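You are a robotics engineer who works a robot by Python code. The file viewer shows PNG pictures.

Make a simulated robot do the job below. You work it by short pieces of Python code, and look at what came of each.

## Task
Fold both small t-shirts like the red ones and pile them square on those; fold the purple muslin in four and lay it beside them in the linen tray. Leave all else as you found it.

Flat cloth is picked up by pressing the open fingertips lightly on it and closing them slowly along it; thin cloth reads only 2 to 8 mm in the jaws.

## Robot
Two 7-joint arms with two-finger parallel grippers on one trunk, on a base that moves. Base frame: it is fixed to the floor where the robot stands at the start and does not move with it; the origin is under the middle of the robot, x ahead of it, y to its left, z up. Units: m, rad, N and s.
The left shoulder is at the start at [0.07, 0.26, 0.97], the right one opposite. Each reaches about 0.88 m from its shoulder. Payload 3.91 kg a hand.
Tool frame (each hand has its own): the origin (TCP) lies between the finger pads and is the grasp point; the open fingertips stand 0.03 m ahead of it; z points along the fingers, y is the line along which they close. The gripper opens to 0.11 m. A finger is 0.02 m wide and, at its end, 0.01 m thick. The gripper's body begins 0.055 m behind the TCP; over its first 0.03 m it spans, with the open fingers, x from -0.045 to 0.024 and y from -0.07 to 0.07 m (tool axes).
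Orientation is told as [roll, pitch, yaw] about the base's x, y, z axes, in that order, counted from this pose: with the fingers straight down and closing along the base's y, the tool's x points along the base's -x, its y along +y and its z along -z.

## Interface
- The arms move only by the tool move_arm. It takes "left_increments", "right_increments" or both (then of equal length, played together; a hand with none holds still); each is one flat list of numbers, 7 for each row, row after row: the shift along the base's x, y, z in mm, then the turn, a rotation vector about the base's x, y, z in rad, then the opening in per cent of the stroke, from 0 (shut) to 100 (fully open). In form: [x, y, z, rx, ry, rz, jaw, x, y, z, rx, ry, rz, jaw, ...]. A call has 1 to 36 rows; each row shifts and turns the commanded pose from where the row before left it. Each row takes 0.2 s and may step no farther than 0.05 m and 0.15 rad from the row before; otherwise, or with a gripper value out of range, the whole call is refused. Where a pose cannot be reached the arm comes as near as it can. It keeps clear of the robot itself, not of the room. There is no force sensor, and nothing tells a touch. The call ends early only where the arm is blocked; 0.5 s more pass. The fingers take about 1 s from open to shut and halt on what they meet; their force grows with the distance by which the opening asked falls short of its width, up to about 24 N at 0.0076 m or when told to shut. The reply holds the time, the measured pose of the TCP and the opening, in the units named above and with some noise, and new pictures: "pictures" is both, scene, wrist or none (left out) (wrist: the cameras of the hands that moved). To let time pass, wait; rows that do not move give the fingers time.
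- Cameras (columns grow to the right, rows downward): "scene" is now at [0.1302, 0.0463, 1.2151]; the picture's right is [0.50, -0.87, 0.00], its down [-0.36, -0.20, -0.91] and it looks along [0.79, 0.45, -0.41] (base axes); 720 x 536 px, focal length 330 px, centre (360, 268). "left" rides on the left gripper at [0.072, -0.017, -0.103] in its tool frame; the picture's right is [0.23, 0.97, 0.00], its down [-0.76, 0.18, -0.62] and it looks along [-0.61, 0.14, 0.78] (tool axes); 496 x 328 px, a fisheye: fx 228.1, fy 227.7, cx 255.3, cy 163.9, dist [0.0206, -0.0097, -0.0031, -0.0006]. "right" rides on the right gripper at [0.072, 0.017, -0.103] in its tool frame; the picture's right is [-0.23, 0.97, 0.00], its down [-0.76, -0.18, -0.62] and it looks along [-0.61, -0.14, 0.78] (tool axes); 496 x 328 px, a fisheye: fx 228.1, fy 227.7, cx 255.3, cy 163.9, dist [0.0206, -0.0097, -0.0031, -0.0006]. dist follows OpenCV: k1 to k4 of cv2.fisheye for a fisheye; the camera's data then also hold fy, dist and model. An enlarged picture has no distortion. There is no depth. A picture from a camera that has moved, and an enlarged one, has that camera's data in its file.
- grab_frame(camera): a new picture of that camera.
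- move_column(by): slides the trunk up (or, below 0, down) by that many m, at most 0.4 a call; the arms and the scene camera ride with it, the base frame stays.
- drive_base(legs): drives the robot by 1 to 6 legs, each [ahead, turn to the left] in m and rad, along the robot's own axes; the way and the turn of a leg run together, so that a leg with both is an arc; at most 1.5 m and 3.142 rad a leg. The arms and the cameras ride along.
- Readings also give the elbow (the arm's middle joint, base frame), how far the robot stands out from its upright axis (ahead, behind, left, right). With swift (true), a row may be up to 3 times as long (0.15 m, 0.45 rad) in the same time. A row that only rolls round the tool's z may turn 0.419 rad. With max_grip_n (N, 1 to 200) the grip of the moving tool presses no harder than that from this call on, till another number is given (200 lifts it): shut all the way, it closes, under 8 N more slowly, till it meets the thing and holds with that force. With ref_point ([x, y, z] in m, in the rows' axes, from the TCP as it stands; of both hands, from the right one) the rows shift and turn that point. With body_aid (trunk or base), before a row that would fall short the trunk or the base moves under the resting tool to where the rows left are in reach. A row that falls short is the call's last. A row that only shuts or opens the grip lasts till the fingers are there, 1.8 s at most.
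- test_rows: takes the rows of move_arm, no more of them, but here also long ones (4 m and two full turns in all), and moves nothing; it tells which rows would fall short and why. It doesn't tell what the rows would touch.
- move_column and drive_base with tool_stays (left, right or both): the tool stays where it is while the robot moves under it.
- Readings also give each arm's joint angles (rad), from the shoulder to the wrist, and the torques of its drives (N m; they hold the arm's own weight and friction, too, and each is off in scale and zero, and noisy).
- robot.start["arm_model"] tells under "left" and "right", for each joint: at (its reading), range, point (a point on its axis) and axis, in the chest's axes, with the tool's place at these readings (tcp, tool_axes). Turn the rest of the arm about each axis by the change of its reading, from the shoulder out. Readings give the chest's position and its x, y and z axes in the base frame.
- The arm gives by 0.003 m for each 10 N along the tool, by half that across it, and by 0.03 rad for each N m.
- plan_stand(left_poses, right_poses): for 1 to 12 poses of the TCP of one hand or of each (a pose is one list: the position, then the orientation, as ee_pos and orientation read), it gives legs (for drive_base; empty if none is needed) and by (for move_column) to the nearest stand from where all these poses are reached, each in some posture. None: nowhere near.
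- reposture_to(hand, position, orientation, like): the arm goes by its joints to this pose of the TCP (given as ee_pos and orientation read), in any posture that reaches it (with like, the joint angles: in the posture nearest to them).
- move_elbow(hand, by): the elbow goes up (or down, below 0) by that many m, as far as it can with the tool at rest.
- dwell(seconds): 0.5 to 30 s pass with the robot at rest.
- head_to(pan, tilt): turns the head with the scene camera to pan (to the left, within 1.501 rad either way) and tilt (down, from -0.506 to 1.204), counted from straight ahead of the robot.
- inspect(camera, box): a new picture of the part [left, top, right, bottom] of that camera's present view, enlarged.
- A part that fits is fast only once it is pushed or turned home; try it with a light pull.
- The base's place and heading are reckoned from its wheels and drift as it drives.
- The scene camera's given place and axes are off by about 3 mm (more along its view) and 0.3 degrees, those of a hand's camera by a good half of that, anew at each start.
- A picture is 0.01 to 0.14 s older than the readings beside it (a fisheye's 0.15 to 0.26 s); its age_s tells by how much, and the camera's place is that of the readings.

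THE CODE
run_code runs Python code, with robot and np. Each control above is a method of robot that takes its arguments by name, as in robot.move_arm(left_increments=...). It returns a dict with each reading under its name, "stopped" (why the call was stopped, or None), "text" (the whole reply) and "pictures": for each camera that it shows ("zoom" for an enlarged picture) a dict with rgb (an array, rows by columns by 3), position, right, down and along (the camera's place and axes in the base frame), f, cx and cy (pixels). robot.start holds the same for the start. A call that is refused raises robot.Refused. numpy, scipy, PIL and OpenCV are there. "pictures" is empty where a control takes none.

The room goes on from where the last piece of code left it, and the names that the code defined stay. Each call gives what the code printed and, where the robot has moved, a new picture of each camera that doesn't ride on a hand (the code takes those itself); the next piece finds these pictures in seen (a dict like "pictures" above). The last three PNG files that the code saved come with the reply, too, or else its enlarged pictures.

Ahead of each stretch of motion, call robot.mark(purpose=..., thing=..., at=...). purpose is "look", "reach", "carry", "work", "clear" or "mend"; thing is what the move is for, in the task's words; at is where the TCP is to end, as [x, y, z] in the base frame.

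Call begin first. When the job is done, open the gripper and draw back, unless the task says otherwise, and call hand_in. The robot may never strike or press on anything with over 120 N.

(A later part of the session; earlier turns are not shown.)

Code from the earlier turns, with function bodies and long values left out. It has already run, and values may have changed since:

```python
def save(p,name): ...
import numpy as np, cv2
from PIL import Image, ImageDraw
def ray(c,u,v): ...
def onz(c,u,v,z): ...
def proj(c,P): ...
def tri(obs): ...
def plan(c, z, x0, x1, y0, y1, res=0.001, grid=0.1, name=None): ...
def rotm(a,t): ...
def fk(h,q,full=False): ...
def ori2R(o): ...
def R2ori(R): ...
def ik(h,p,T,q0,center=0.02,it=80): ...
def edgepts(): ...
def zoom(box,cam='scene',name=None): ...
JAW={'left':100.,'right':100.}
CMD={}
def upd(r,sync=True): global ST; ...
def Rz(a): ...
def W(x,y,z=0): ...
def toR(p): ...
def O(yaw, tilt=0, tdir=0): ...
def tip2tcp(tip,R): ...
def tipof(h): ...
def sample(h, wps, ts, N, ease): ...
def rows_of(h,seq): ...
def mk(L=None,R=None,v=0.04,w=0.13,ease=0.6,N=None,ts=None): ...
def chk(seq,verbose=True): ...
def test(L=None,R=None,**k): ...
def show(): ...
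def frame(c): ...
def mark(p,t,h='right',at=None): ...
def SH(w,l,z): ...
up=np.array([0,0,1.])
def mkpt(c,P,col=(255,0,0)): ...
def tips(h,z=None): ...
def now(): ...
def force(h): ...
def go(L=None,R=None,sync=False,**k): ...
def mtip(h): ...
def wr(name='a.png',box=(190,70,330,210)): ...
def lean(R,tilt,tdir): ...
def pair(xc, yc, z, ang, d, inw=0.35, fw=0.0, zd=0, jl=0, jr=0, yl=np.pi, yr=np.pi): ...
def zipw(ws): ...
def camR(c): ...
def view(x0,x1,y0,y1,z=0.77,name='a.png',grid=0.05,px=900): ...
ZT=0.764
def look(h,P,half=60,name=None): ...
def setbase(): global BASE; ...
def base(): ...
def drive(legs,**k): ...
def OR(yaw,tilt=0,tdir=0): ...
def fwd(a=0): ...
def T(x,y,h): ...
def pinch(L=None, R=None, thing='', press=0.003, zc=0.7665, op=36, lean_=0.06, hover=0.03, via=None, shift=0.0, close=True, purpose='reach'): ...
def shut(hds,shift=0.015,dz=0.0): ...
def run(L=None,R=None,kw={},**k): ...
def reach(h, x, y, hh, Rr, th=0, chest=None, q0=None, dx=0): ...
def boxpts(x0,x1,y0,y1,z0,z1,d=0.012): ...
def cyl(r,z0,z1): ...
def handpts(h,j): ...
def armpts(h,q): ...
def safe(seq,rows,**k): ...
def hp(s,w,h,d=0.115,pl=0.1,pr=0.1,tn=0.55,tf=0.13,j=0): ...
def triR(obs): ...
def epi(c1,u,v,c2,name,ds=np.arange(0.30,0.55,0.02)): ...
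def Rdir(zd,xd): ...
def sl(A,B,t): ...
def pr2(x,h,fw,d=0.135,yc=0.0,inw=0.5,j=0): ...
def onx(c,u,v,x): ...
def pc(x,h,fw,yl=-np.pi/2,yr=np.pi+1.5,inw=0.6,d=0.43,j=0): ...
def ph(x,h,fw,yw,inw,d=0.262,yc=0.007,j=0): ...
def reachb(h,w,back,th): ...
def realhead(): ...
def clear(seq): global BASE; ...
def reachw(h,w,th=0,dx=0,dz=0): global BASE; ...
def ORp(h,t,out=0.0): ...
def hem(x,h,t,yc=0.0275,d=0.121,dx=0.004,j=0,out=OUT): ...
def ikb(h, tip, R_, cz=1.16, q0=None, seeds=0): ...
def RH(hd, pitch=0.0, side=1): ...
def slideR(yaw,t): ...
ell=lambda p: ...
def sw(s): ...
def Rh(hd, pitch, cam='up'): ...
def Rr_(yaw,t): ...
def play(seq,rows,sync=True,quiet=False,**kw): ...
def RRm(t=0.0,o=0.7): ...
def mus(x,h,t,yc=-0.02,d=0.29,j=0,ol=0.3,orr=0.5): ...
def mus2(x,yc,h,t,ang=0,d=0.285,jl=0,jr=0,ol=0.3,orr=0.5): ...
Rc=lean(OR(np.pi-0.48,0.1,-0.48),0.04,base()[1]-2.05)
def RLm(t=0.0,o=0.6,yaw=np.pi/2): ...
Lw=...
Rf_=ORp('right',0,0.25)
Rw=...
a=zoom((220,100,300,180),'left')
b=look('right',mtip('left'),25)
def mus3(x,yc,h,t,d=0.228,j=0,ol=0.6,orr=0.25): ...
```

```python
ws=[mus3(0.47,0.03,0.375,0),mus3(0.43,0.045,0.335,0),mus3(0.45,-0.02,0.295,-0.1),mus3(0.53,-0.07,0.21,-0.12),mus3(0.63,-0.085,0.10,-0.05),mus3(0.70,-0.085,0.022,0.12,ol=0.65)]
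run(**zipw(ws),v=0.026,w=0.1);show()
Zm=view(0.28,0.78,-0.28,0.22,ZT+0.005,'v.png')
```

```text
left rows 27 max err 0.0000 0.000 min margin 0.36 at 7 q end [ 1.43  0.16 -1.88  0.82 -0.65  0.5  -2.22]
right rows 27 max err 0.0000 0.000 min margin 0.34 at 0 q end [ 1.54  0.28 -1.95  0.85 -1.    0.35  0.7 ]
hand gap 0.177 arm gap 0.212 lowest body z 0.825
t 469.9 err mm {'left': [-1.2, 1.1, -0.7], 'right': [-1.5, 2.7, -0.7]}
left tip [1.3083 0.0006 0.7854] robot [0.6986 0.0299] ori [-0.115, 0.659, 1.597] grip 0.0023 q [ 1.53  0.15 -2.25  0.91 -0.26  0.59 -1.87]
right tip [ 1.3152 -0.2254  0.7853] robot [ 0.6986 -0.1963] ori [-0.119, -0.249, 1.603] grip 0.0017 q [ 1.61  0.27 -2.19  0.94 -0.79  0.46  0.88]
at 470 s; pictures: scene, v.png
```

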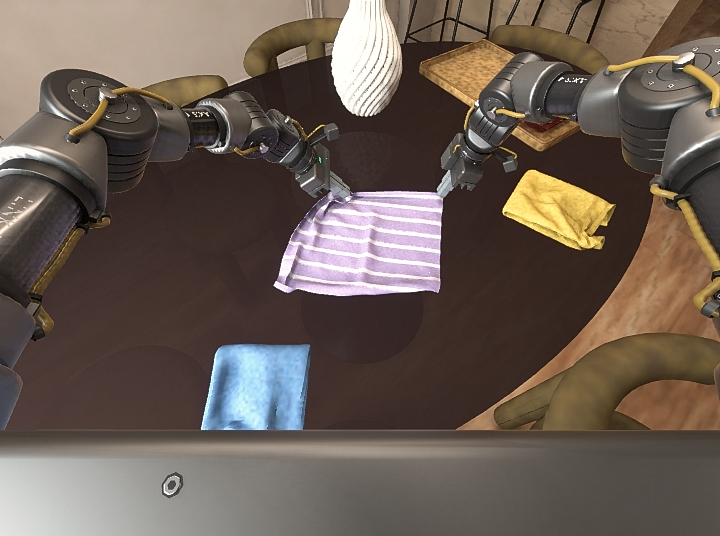

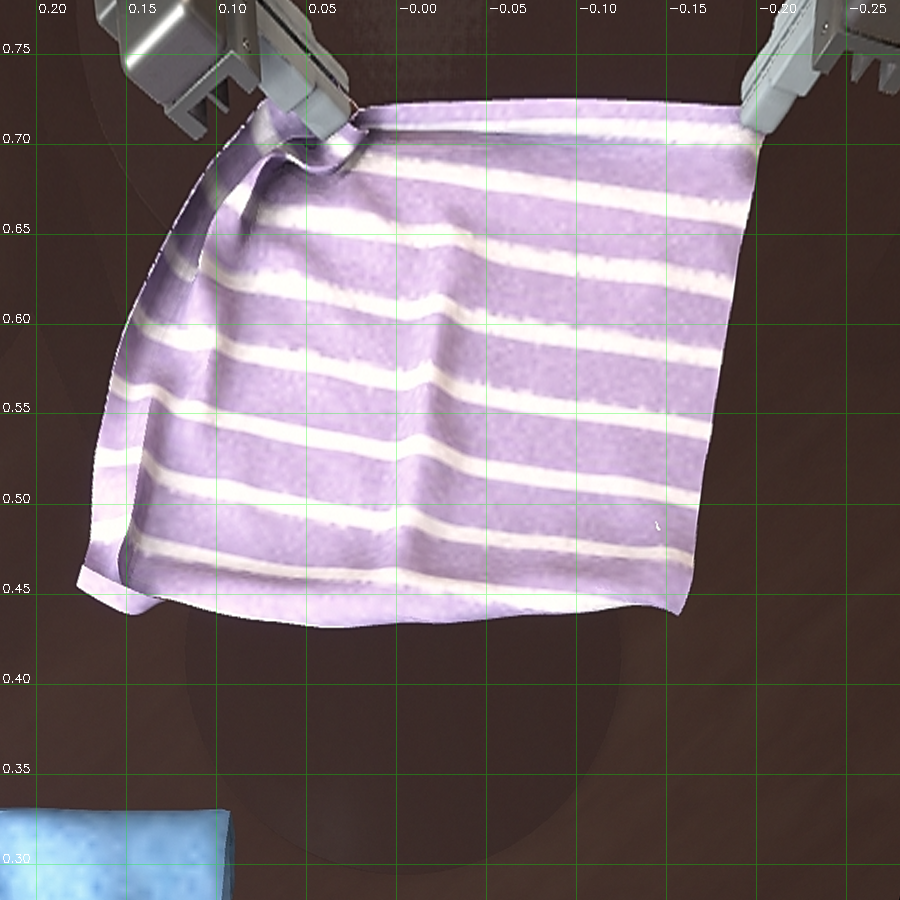

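```python
Zs=zoom((265,255,335,310),'scene','s.png');Zs2=zoom((385,255,455,310),'scene','s2.png')
c=frame('left');c2=frame('right');Image.fromarray(np.hstack([c['rgb'],c2['rgb']])).resize((1488,492),Image.LANCZOS).save('w.png')
```

```text
at 470 s; pictures: s.png, s2.png, w.png
```

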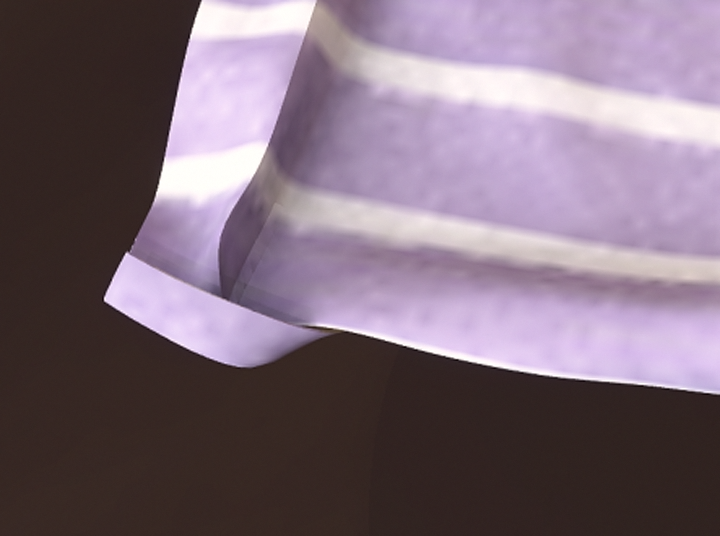

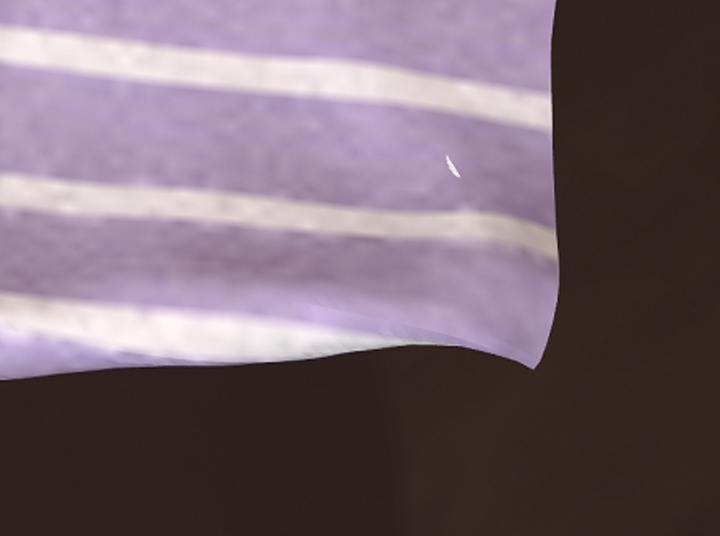

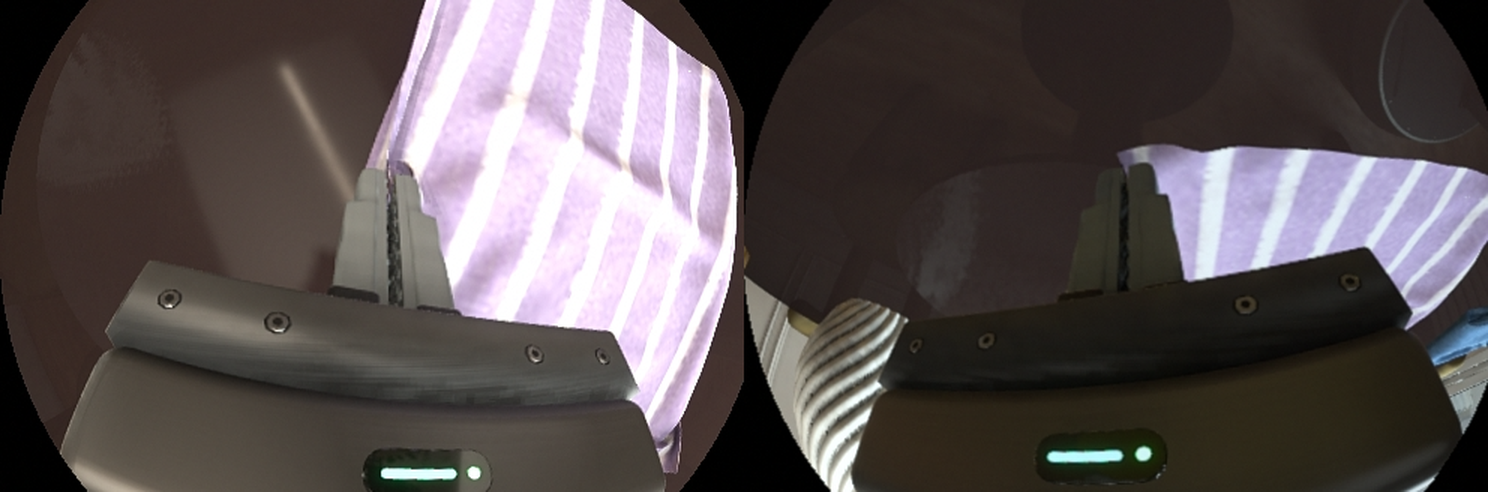

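```python
R0l=CMD['left'][1];t0=tipof('left')
Rn=RLm(0.15,0.3,np.pi/2+0.6)
run(L=[(t0+0.003*up,R0l,20),(t0+0.02*up+0.03*fwd(np.pi/2),R0l,28),(T(0.69,0.10,0.085),Rn,38)],ts=[0,2,4.5,9],ease=0.2);show()
Zm=view(0.55,0.8,-0.05,0.22,ZT+0.005,'v.png',grid=0.02)
zl=look('left',T(0.7,0.06,0.01),70,'lz.png')
```

```text
left rows 10 max err 0.0000 0.000 min margin 0.43 at 0 q end [ 1.62  0.22 -1.85  1.02 -1.03  0.26 -1.63]
hand gap 0.187 arm gap 0.220 lowest body z 0.826
t 477.9 err mm {'left': [0.5, 1.7, -0.2]}
left tip [1.298  0.0721 0.8488] robot [0.6905 0.1016] ori [0.054, 0.332, 2.231] grip 0.0415 q [ 1.76  0.18 -2.22  1.12 -0.71  0.44 -1.38]
right tip [ 1.3155 -0.2259  0.7854] robot [ 0.6989 -0.1968] ori [-0.12, -0.247, 1.604] grip 0.0003 q [ 1.61  0.27 -2.19  0.94 -0.79  0.46  0.88]
at 478 s; pictures: scene, v.png, lz.png
```

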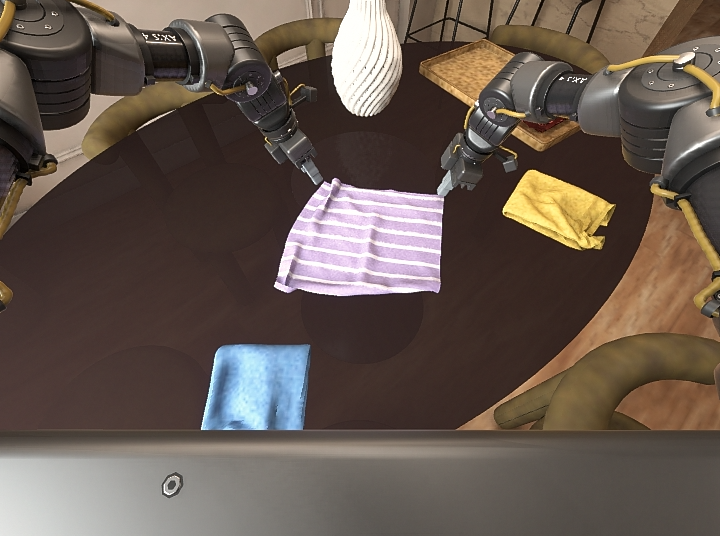

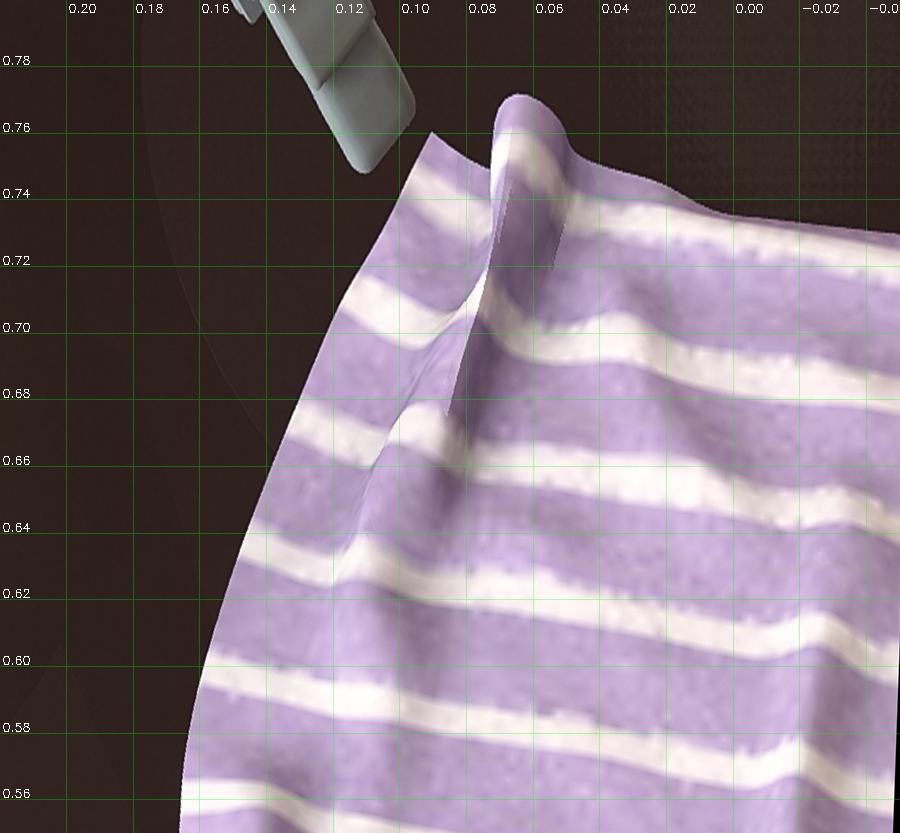

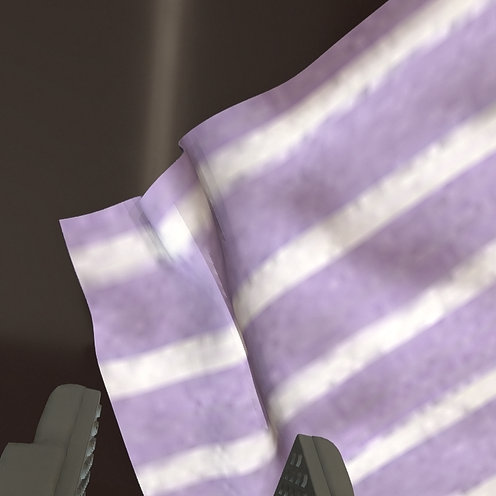

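```python
mark('mend','purple muslin',at=T(0.70,-0.19,0.07))
run(R=[(T(0.685,-0.195,0.06),ORp('right',0,0.25),42)],L=[(T(0.69,0.11,0.08),RLm(0.1,0.15,np.pi-0.3),42)],v=0.02,w=0.14)
drive([[0.045,0]]);show()
Zm=view(0.55,0.8,-0.27,0.17,ZT+0.002,'v.png',grid=0.02)
zr=zoom((170,20,360,210),'right','rz.png')
```

```text
left rows 6 max err 0.0000 0.000 min margin 0.36 at 5 q end [ 1.66  0.08 -2.    0.87 -1.11  0.37 -0.99]
right rows 6 max err 0.0000 0.000 min margin 0.39 at 5 q end [ 1.63  0.22 -2.08  0.78 -1.07  0.58  0.7 ]
hand gap 0.209 arm gap 0.250 lowest body z 0.859
t 479.7 err mm {'left': [-0.6, 0.8, -0.0], 'right': [-2.1, -0.1, 0.4]}
t 481.3 base [0.6571, -0.0485, 0.034] (array([ 0.6557, -0.049 ,  1.1575]), np.float64(0.029003469319754942))
left tip [1.3427 0.0802 0.8417] robot [0.6905 0.1092] ori [0.117, 0.14, 2.885] grip 0.0466 q [ 1.71  0.08 -2.14  0.92 -0.98  0.45 -0.88]
right tip [ 1.345  -0.2246  0.8226] robot [ 0.6839 -0.1954] ori [0.001, -0.251, 1.599] grip 0.0466 q [ 1.68  0.22 -2.23  0.88 -0.91  0.65  0.84]
at 481 s; pictures: scene, v.png, rz.png
```

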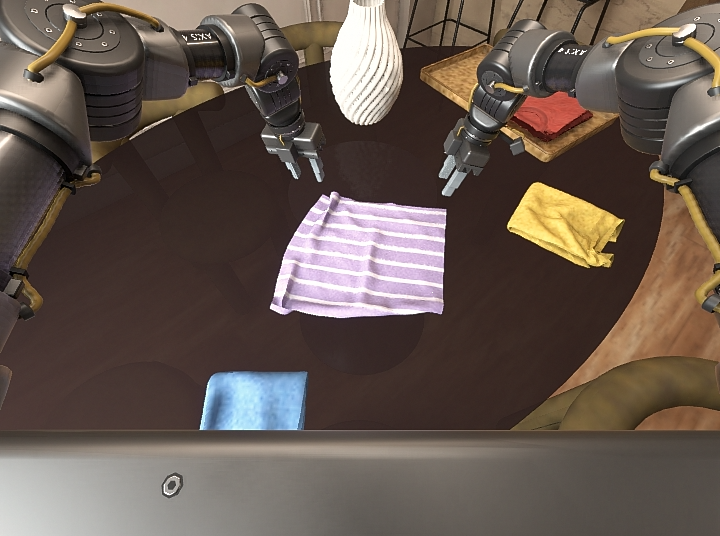

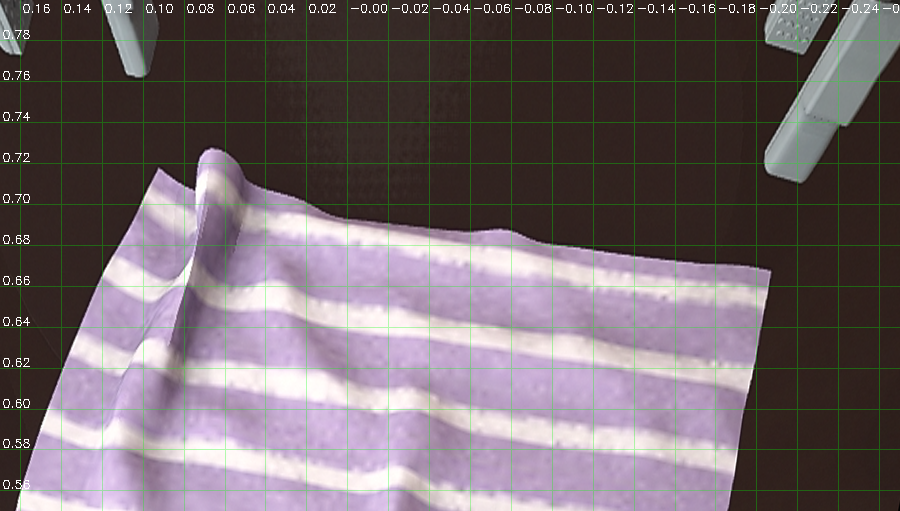

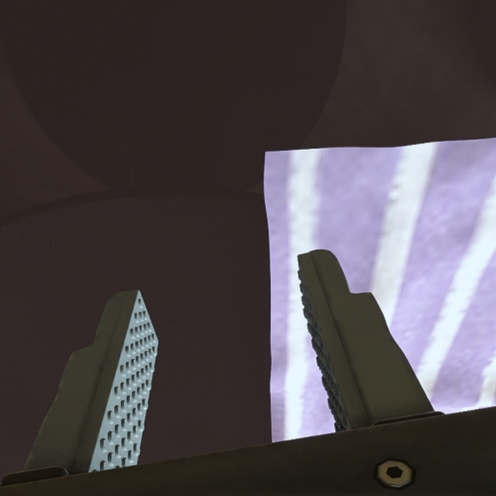

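```python
a0=base()[1]
Rl=lean(lean(OR(3*np.pi/2-0.45),0.02,a0+2.69),0.15,a0-2.02)
Rr=lean(lean(OR(np.pi/2-0.15),0.04,a0+2.99),0.12,a0+1.42)
pl=(0.697,0.090);pr=(0.653,-0.191)
print(reachw('left',(T(*pl,0.002),Rl,0)),reachw('right',(T(*pr,0.002),Rr,0)))
for x in(0.69,0.68): print(reachw('left',(T(x,0.09,0.002),Rl,0)))
print(reachw('left',(T(*pl,0.002),Rl,0),0,0,-0.06),reachw('left',(T(*pl,0.002),Rl,0),0.15,0,0))
```

```text
-      0.38 e0.90
    -     
    -     
    -          -
at 481 s; pictures: none, as the robot has not moved
```

```python
for th in(0,-0.1,-0.15):
  print('turn',th,'R',reachw('right',(T(*pr,0.002),Rr,0),th))
  for hd_ in(0,-0.2,-0.45):
    print(hd_,[reachw('left',(T(*pl,0.002),lean(OR(3*np.pi/2+hd_),o,a0+hd_-np.pi/2),0),th) for o in(0,0.15,0.3,0.45)])
```

```text
turn 0 R 0.38 e0.90
0 ['    -     ', '0.03 e0.49', '0.25 e0.52', '0.41 e0.54']
-0.2 ['    -     ', '    -     ', '0.02 e0.46', '0.08 e0.43']
-0.45 ['    -     ', '    -     ', '    -     ', '    -     ']
turn -0.1 R 0.35 e0.64
0 ['0.18 e0.56', '0.39 e0.63', '0.41 e0.70', '0.44 e0.72']
-0.2 ['0.18 e0.56', '0.32 e0.59', '0.40 e0.60', '0.43 e0.58']
-0.45 ['0.18 e0.56', '0.15 e0.55', '0.10 e0.52', '0.04 e0.46']
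turn -0.15 R 0.15 e0.56
0 ['0.31 e0.65', '0.35 e0.76', '0.40 e0.83', '0.45 e0.86']
-0.2 ['0.31 e0.65', '0.36 e0.70', '0.41 e0.70', '0.48 e0.67']
-0.45 ['0.32 e0.66', '0.35 e0.63', '0.27 e0.58', '0.19 e0.53']
at 481 s; pictures: none, as the robot has not moved
```

```python
drive([[0,-0.115]]);show()
Zm=view(0.55,0.8,-0.19,0.25,ZT+0.002,'v.png',grid=0.02)
```

```text
t 482.6 base [0.6555, -0.0514, -0.093] (array([ 0.6554, -0.0499,  1.1586]), np.float64(-0.08831500272230232))
left tip [ 1.3532 -0.0024  0.8439] robot [0.6909 0.1089] ori [0.116, 0.141, 2.767] grip 0.0466 q [ 1.71  0.07 -2.14  0.92 -0.98  0.45 -0.88]
right tip [ 1.3196 -0.3046  0.824 ] robot [ 0.684  -0.1951] ori [0.0, -0.252, 1.479] grip 0.0466 q [ 1.68  0.22 -2.23  0.88 -0.91  0.65  0.85]
at 483 s; pictures: scene, v.png
```

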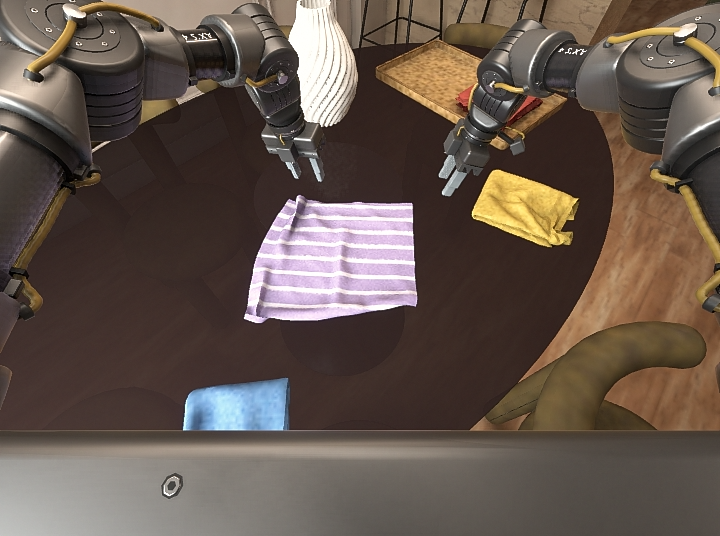

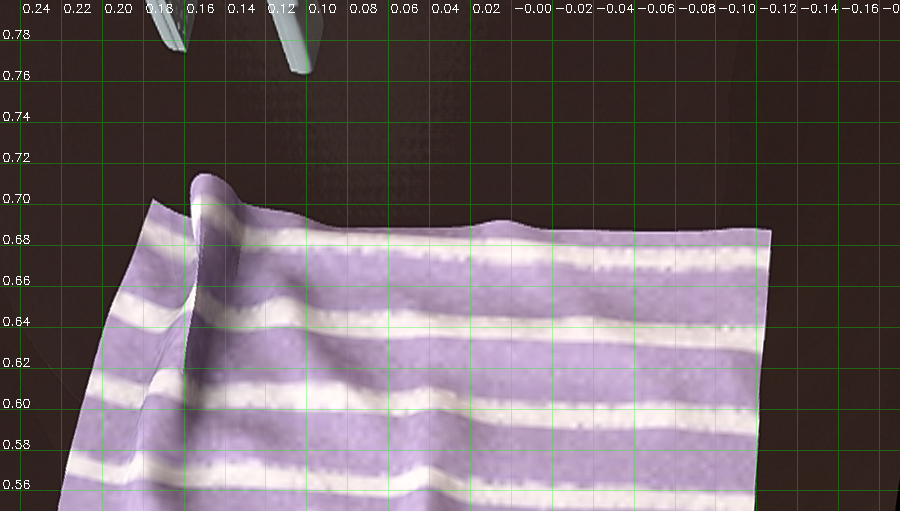

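```python
a0=base()[1]
Rl=lean(lean(OR(3*np.pi/2-0.33),0.02,a0+2.81),0.06,a0-1.9)
Rr=lean(lean(OR(np.pi/2-0.05),0.02,a0+3.09),0.15,a0+1.52)
pl=(0.684,0.1745);pr=(0.671,-0.112)
mark('mend','purple muslin',at=T(*pr,0.03))
run(L=[(T(0.68,0.17,0.06),sl(CMD['left'][1],Rl,0.95),42),(T(*pl,0.03),Rl,42),(T(*pl,0.0),Rl,42)],
    R=[(T(0.668,-0.12,0.05),Rr,42),(T(*pr,0.028),Rr,42),(T(*pr,0.001),Rr,42)],ts=[0,8,10,13],ease=0.4);show()
a,b=wr('w.png',(170,60,340,230))
```

```text
left rows 20 max err 0.0000 0.000 min margin 0.11 at 19 q end [ 1.54 -0.05 -2.45  0.54 -0.96  0.76  0.51]
right rows 20 max err 0.0000 0.000 min margin 0.37 at 11 q end [ 1.53 -0.02 -2.15  0.65 -1.05  0.54  0.87]
hand gap 0.180 arm gap 0.171 lowest body z 0.844
t 486.9 err mm {'left': [-0.1, 3.3, 2.2], 'right': [1.0, 1.0, 1.6]}
left tip [1.3522 0.0668 0.7662] robot [0.6837 0.1777] ori [-0.014, -0.06, -1.989] grip 0.0469 q [ 1.49 -0.08 -2.38  0.4  -1.1   0.74  0.35]
right tip [ 1.315  -0.2196  0.7666] robot [ 0.672  -0.1109] ori [0.016, -0.151, 1.434] grip 0.0465 q [ 1.56 -0.01 -2.25  0.72 -0.95  0.59  0.97]
at 487 s; pictures: scene, w.png
```

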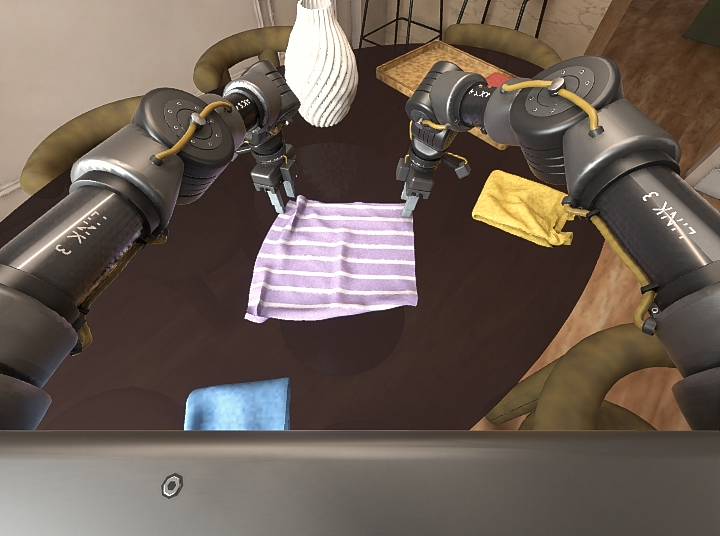

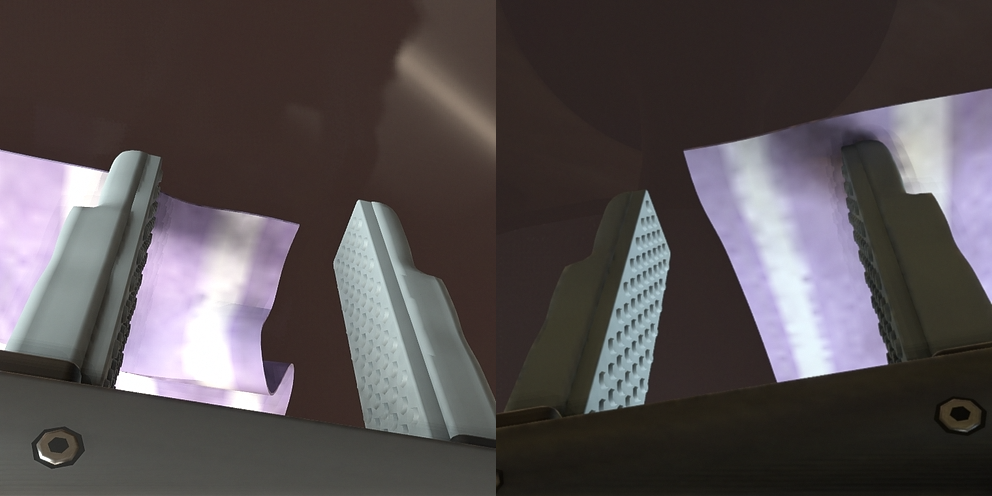

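```python
shut({'left':2.81+0.2,'right':3.09},0.013)
a,b=wr('w.png',(190,70,320,200))
```

```text
t 488.6 err mm {'left': [-0.7, 1.3, 3.4], 'right': [1.3, 1.7, 2.3]}
left tip [1.3389 0.0677 0.7676] robot [0.6704 0.1774] ori [-0.013, -0.059, -1.992] grip 0.0024 q [ 1.5   0.   -2.13  0.52 -1.2   0.51  0.29]
right tip [ 1.3024 -0.2171  0.7675] robot [ 0.6592 -0.1095] ori [0.016, -0.15, 1.436] grip 0.0022 q [ 1.57  0.04 -2.19  0.84 -0.96  0.5   1.  ]
at 489 s; pictures: scene, w.png
```

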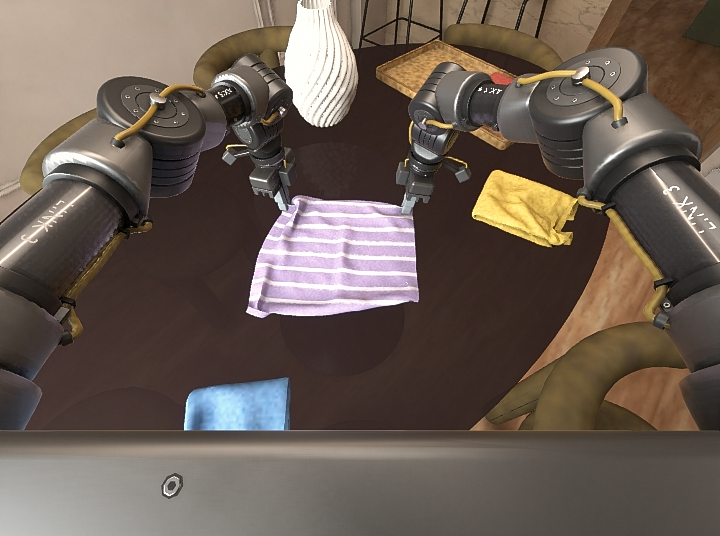

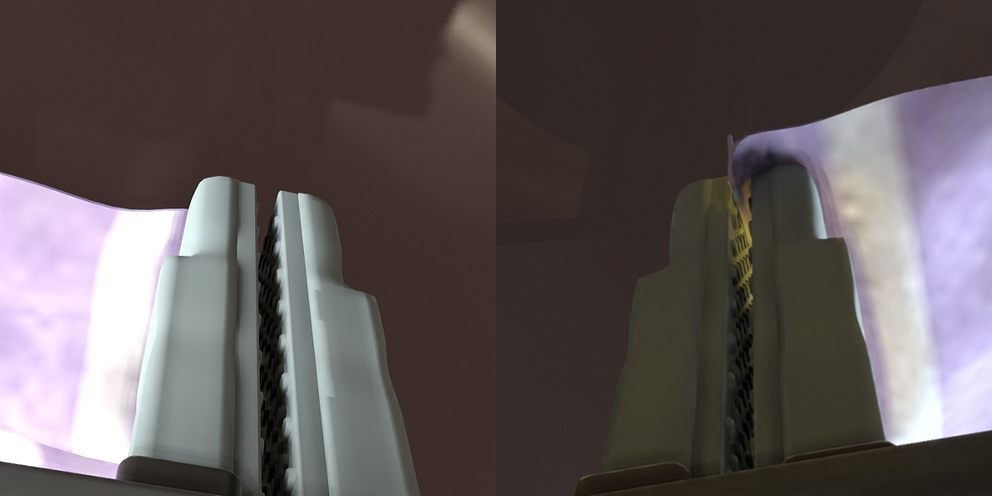

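```python
def mu(x,yc,h,t,d=0.315,j=0,o=0.25,ang=0):
    e=np.array([-np.sin(ang),np.cos(ang)])*d/2
    return (T(x+e[0],yc+e[1],h),Rz(ang)@ORp('left',t,o),j),(T(x-e[0],yc-e[1],h),Rz(ang)@ORp('right',t,o),j)
mark('work','purple muslin',at=T(0.53,-0.14,0.42))
w0=mu(0.655,0.033,0.05,0.0,0.295,o=0.18);w0=((w0[0][0],sl(CMD['left'][1],w0[0][1],0.5),0),w0[1])
run(**zipw([w0,mu(0.60,0.028,0.2,0,0.31),mu(0.53,0.02,0.39,0,0.315)]),v=0.03);show()
Zs=zoom((210,0,490,270),'scene','s.png')
a=zoom((130,0,380,250),'left');b=zoom((120,0,370,250),'right');Image.fromarray(np.hstack([a['rgb'],b['rgb']])).save('w.png')
```

```text
left rows 15 max err 0.0000 0.000 min margin 0.28 at 0 q end [ 2.43  0.43 -2.12  1.59 -1.13  0.87  1.22]
right rows 15 max err 0.0000 0.000 min margin 0.36 at 14 q end [ 2.41  0.36 -2.07  1.58 -1.1   0.86  1.31]
hand gap 0.186 arm gap 0.200 lowest body z 0.858
t 492.1 err mm {'left': [0.6, 1.2, -1.0], 'right': [-0.8, 0.2, -1.9]}
left tip [1.1996 0.0815 1.153 ] robot [0.5305 0.1788] ori [-0.002, -0.248, -1.658] grip 0.0023 q [ 2.39  0.45 -2.03  1.57 -1.24  0.84  1.18]
right tip [ 1.1705 -0.2335  1.1521] robot [ 0.5293 -0.1375] ori [-0.003, -0.246, 1.483] grip 0.0022 q [ 2.37  0.38 -1.98  1.56 -1.21  0.82  1.27]
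at 494 s; pictures: scene, s.png, w.png
```

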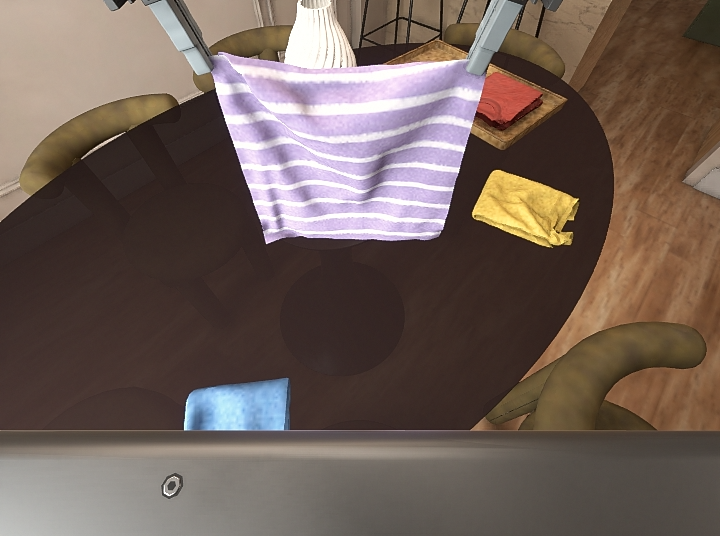

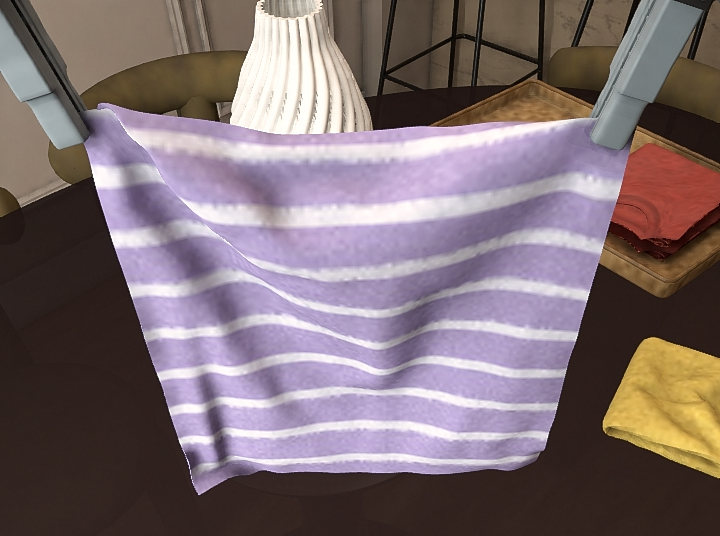

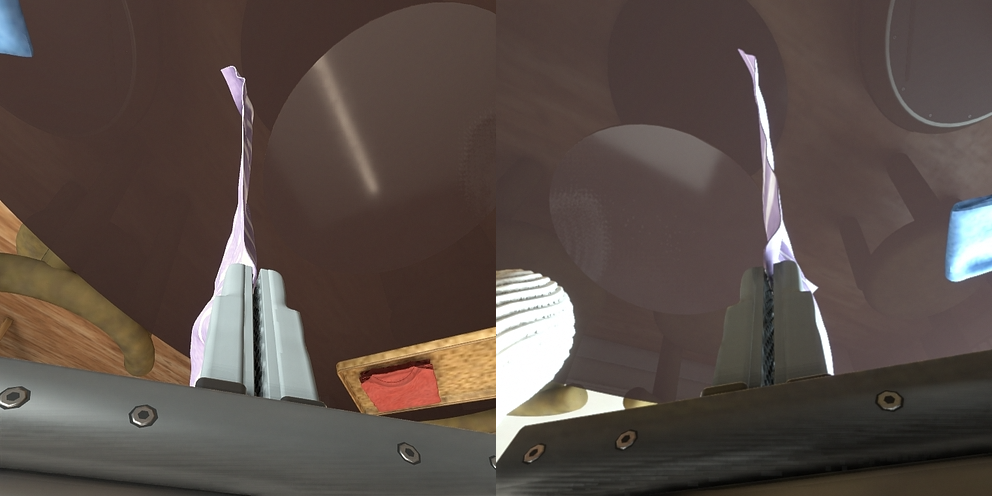

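```python
print('C1',triR([(Zs,198,494),(a,221,68)]))
print('C2',triR([(Zs,546,450),(b,757-496,56)]),triR([(Zs,535,463),(b,738-496,49)]))
for uv in((380,472),(250,476),(500,470)):
    o,d=ray(camR(Zs),*uv);print((o+d*(0.53-o[0])/d[0]).round(3))
```

```text
C1 (array([0.4863, 0.1769, 0.8506]), [0.0031, 0.0031])
C2 (array([ 0.5238, -0.1602,  0.8714]), [0.0025, 0.0025]) (array([ 0.5424, -0.1611,  0.8281]), [0.003, 0.003])
[0.53  0.001 0.831]
[0.53  0.134 0.825]
[ 0.53  -0.12   0.835]
at 494 s; pictures: none, as the robot has not moved
```

```python
ANG=0.25;e_=np.array([np.cos(ANG),np.sin(ANG)]);S_=np.array([0.385,-0.065])
def mf(s,h,t=0,d=0.322,j=0,off=0,o=0.25):
    p=S_+s*e_+off*np.array([-e_[1],e_[0]]);return mu(p[0],p[1],h,t,d,j,o,ANG)
ws=[mu(0.515,0.012,0.386,0,0.316,ang=0.03),mu(0.48,-0.008,0.372,0,0.318,ang=0.09),mu(0.44,-0.033,0.355,0,0.32,ang=0.16),mu(0.402,-0.055,0.342,0,0.321,ang=0.22),mf(0,0.337),
    mf(0.055,0.325),mf(0.125,0.285),mf(0.185,0.232),mf(0.218,0.19),mf(0.228,0.168),mf(0.23,0.16)]
seq={h:[(tip2tcp(w[i][0],w[i][1]),w[i][1],0) for w in ws] for i,h in enumerate(('left','right'))}
rows={h:rows_of(h,s) for h,s in seq.items()}
mark('work','purple muslin',at=mf(0.07,0.045)[1][0])
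safe(seq,rows,swift=True);show()
Zm=view(0.3,0.8,-0.28,0.22,ZT+0.002,'v.png')
a=zoom((60,0,440,280),'left');b=zoom((60,0,440,280),'right');Image.fromarray(np.hstack([a['rgb'],b['rgb']])).save('w.png')
```

```text
left rows 11 max err 0.0000 0.000 min margin 0.15 at 4 q end [ 1.91  0.46 -1.97  1.69 -1.03  0.29  1.53]
right rows 11 max err 0.0000 0.000 min margin 0.32 at 4 q end [ 1.88  0.24 -2.16  1.09 -1.06  0.7   0.69]
hand gap 0.245 arm gap 0.295 lowest body z 1.000
t 498.0 err mm {'left': [2.3, 0.4, -2.0], 'right': [1.9, 1.5, 1.3]}
left tip [1.2365 0.0478 0.922 ] robot [0.5702 0.1485] ori [-0.002, -0.25, -1.411] grip 0.0023 q [ 1.92  0.46 -2.    1.69 -1.    0.3   1.53]
right tip [ 1.2879 -0.269   0.9253] robot [ 0.6493 -0.1625] ori [0.003, -0.248, 1.735] grip 0.0022 q [ 1.9   0.22 -2.24  1.1  -0.98  0.74  0.74]
at 498 s; pictures: scene, v.png, w.png
```

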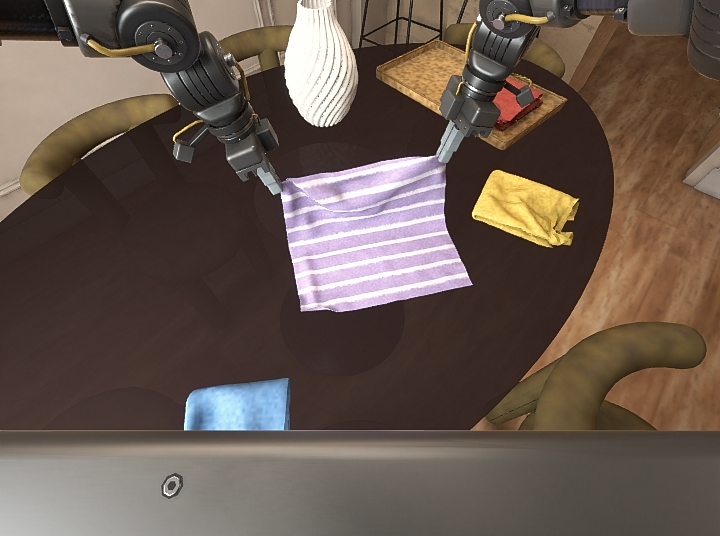

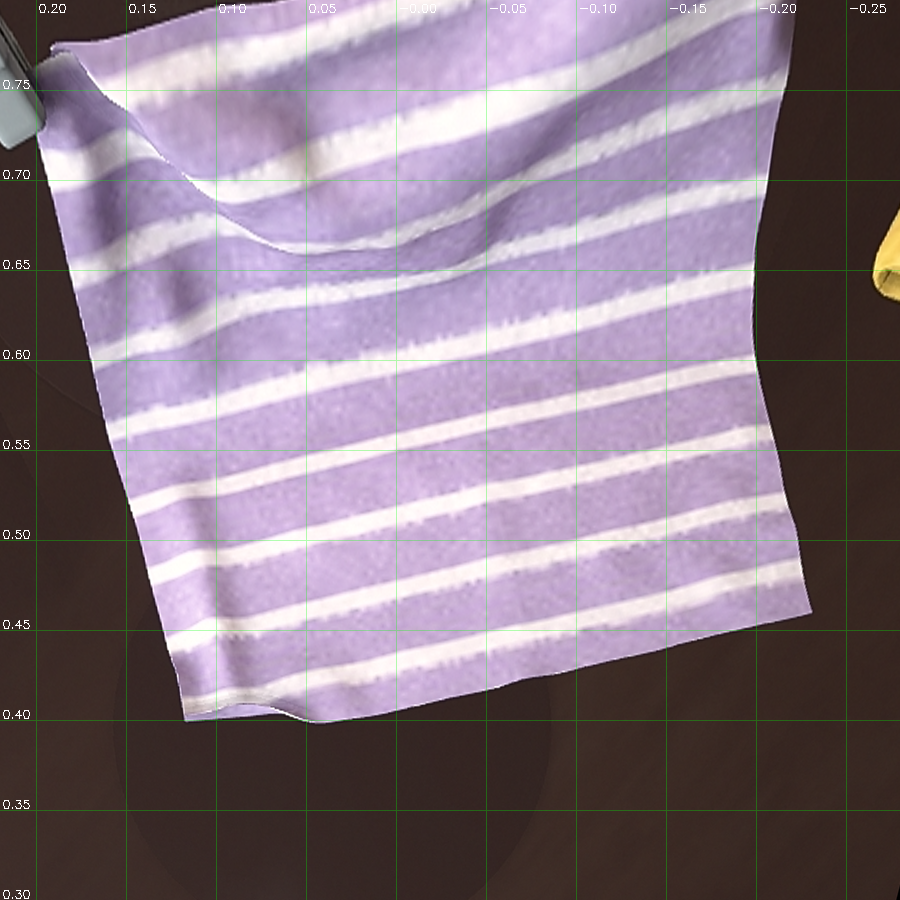

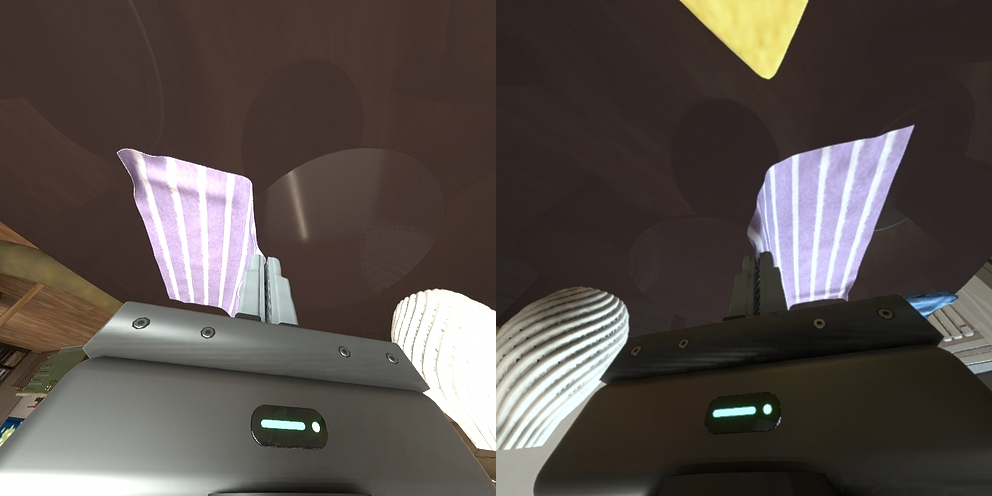

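```python
Zs=zoom((285,280,355,325),'scene','s.png')
print(triR([(Zm_:=frame('scene'),301,310.5),(a,117,152)]))
ANG=0.215;e_=np.array([np.cos(ANG),np.sin(ANG)]);S_=np.array([0.421,-0.058])
for w in(mf(0.035,0.05,0.35,0.324,off=0.004),mf(0.016,0.014,0.5,0.324,off=0.004),mf(0.016,0.014,0.35,0.324,off=0.004),mf(-0.01,0.03,0.3,0.324,off=0.004)): print(reachw('left',w[0]),reachw('right',w[1]))
```

```text
(array([0.3887, 0.1118, 0.7917]), [0.0, 0.0])
0.14 e2.38 0.37 e2.14
0.09 e2.40 0.29 e2.22
0.15 e2.36 0.37 e2.15
0.07 e2.44 0.28 e2.23
at 498 s; pictures: s.png
```

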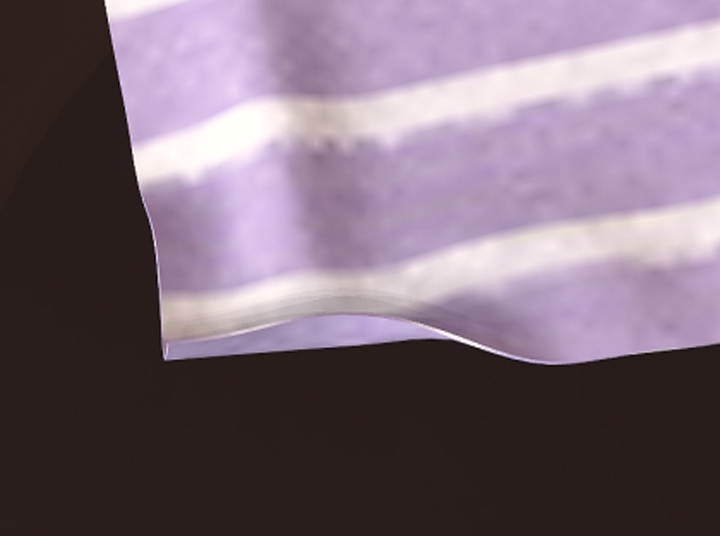

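```python
mark('work','purple muslin',at=mf(0.016,0.044)[1][0])
K=dict(d=0.324,off=0.004)
run(**zipw([mf(0.145,0.135,0.1,**K),mf(0.085,0.098,0.22,**K),mf(0.042,0.048,0.33,**K),mf(0.018,0.013,0.4,**K)]),v=0.022);show()
Zm=view(0.3,0.72,-0.27,0.2,ZT+0.004,'v.png')
a,b=wr('w.png',(150,40,370,260))
```

```text
left rows 12 max err 0.0000 0.000 min margin 0.15 at 11 q end [ 1.67  0.06 -2.28  2.37 -1.14 -0.85  2.51]
right rows 12 max err 0.0000 0.000 min margin 0.35 at 11 q end [ 1.35  0.86 -1.75  2.17 -0.9  -0.51  0.93]
hand gap 0.245 arm gap 0.285 lowest body z 0.821
t 501.2 err mm {'left': [-0.8, 2.9, -1.9], 'right': [-0.1, -0.0, 1.9]}
left tip [1.0657 0.025  0.7751] robot [0.4021 0.1108] ori [0.399, -0.25, -1.448] grip 0.0023 q [ 1.65  0.08 -2.26  2.37 -1.18 -0.86  2.52]
right tip [ 1.1074 -0.2995  0.7788] robot [ 0.4722 -0.2088] ori [-0.397, -0.242, 1.695] grip 0.0022 q [ 1.63  0.78 -2.18  2.18 -0.63 -0.5   0.99]
at 501 s; pictures: scene, v.png, w.png
```

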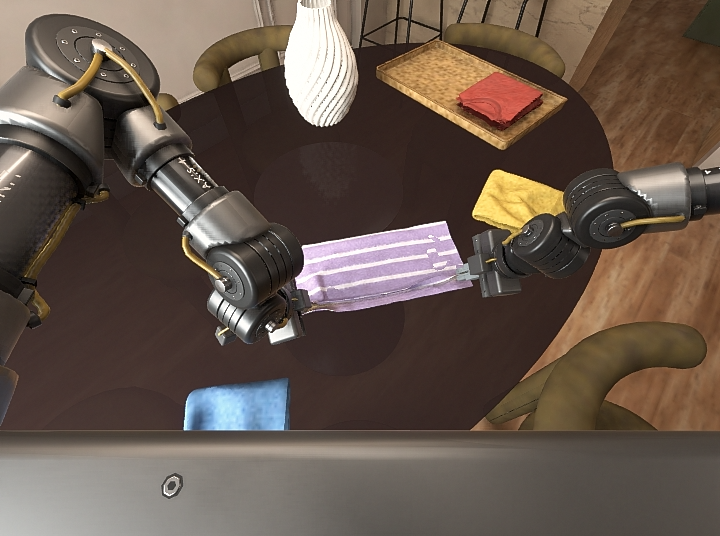

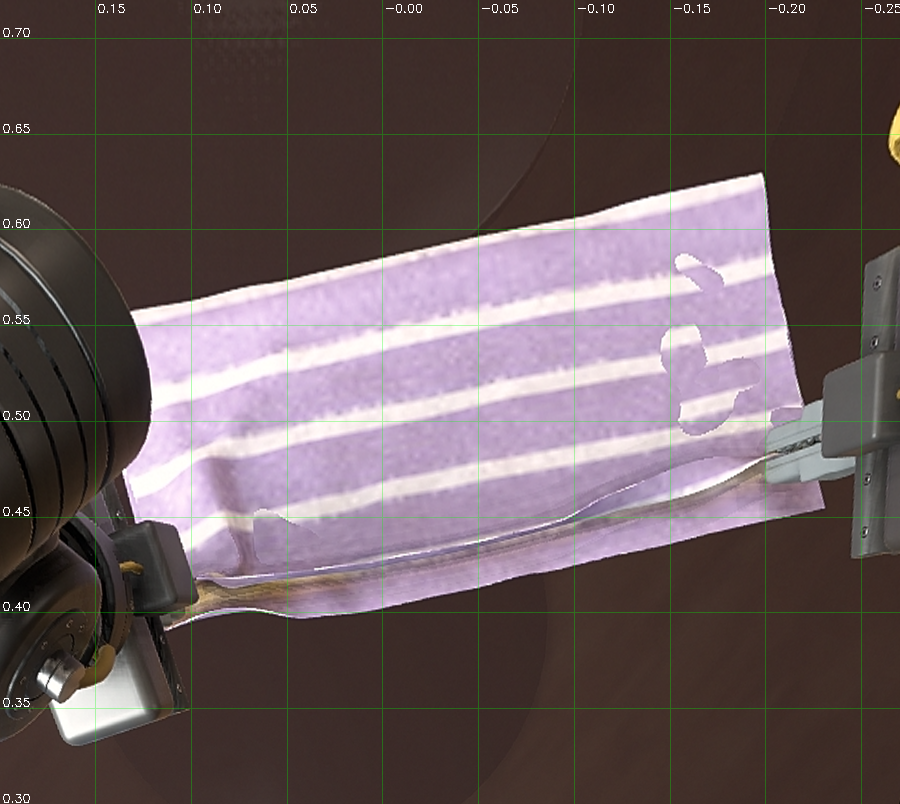

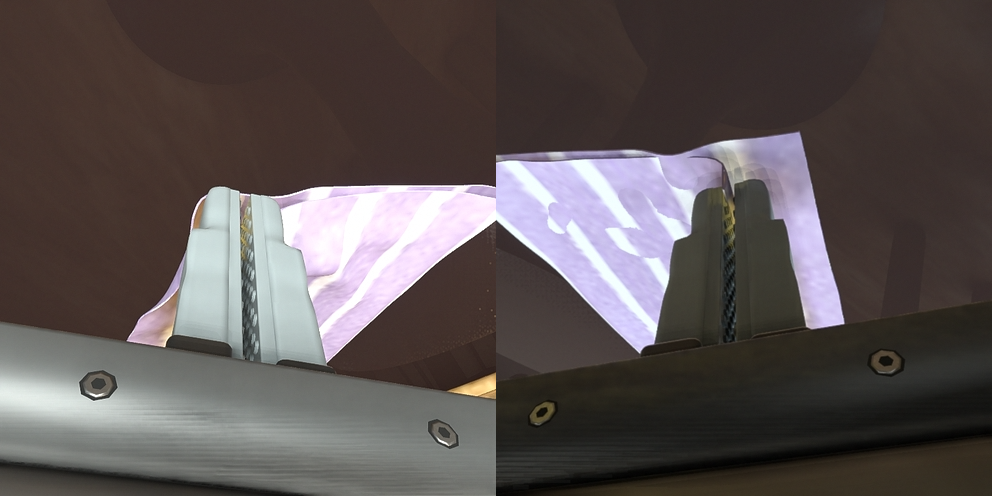

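```python
mark('clear','purple muslin',at=mf(0.05,0.16,d=0.42)[1][0])
run(**zipw([mf(0.014,0.011,0.36,j=16,**K),mf(-0.004,0.010,0.25,j=17,**K),mf(-0.024,0.011,0.12,j=18,**K),mf(-0.022,0.05,0.03,j=24,**K),mf(0.04,0.13,0,d=0.42,j=36)]),ts=[0,3,5,7,9.5,14],ease=0.1);show()
Zm=view(0.3,0.72,-0.27,0.2,ZT+0.003,'v.png')
```

```text
left rows 14 max err 0.0000 0.000 min margin 0.13 at 10 q end [ 1.88  0.61 -1.93  2.31 -1.03 -0.01  1.89]
right rows 14 max err 0.0000 0.000 min margin 0.35 at 0 q end [ 1.88  0.74 -1.99  1.85 -1.11  0.32  0.91]
hand gap 0.246 arm gap 0.287 lowest body z 0.821
t 504.9 err mm {'left': [-2.4, 0.0, 0.7], 'right': [2.3, 2.2, -1.5]}
left tip [1.0806 0.0686 0.8947] robot [0.4131 0.1555] ori [0.005, -0.251, -1.442] grip 0.0395 q [ 1.94  0.59 -2.01  2.32 -0.96 -0.02  1.9 ]
right tip [ 1.1382 -0.3457  0.8926] robot [ 0.507  -0.2521] ori [-0.003, -0.253, 1.705] grip 0.0421 q [ 1.95  0.71 -2.12  1.85 -1.    0.34  0.93]
at 505 s; pictures: scene, v.png
```

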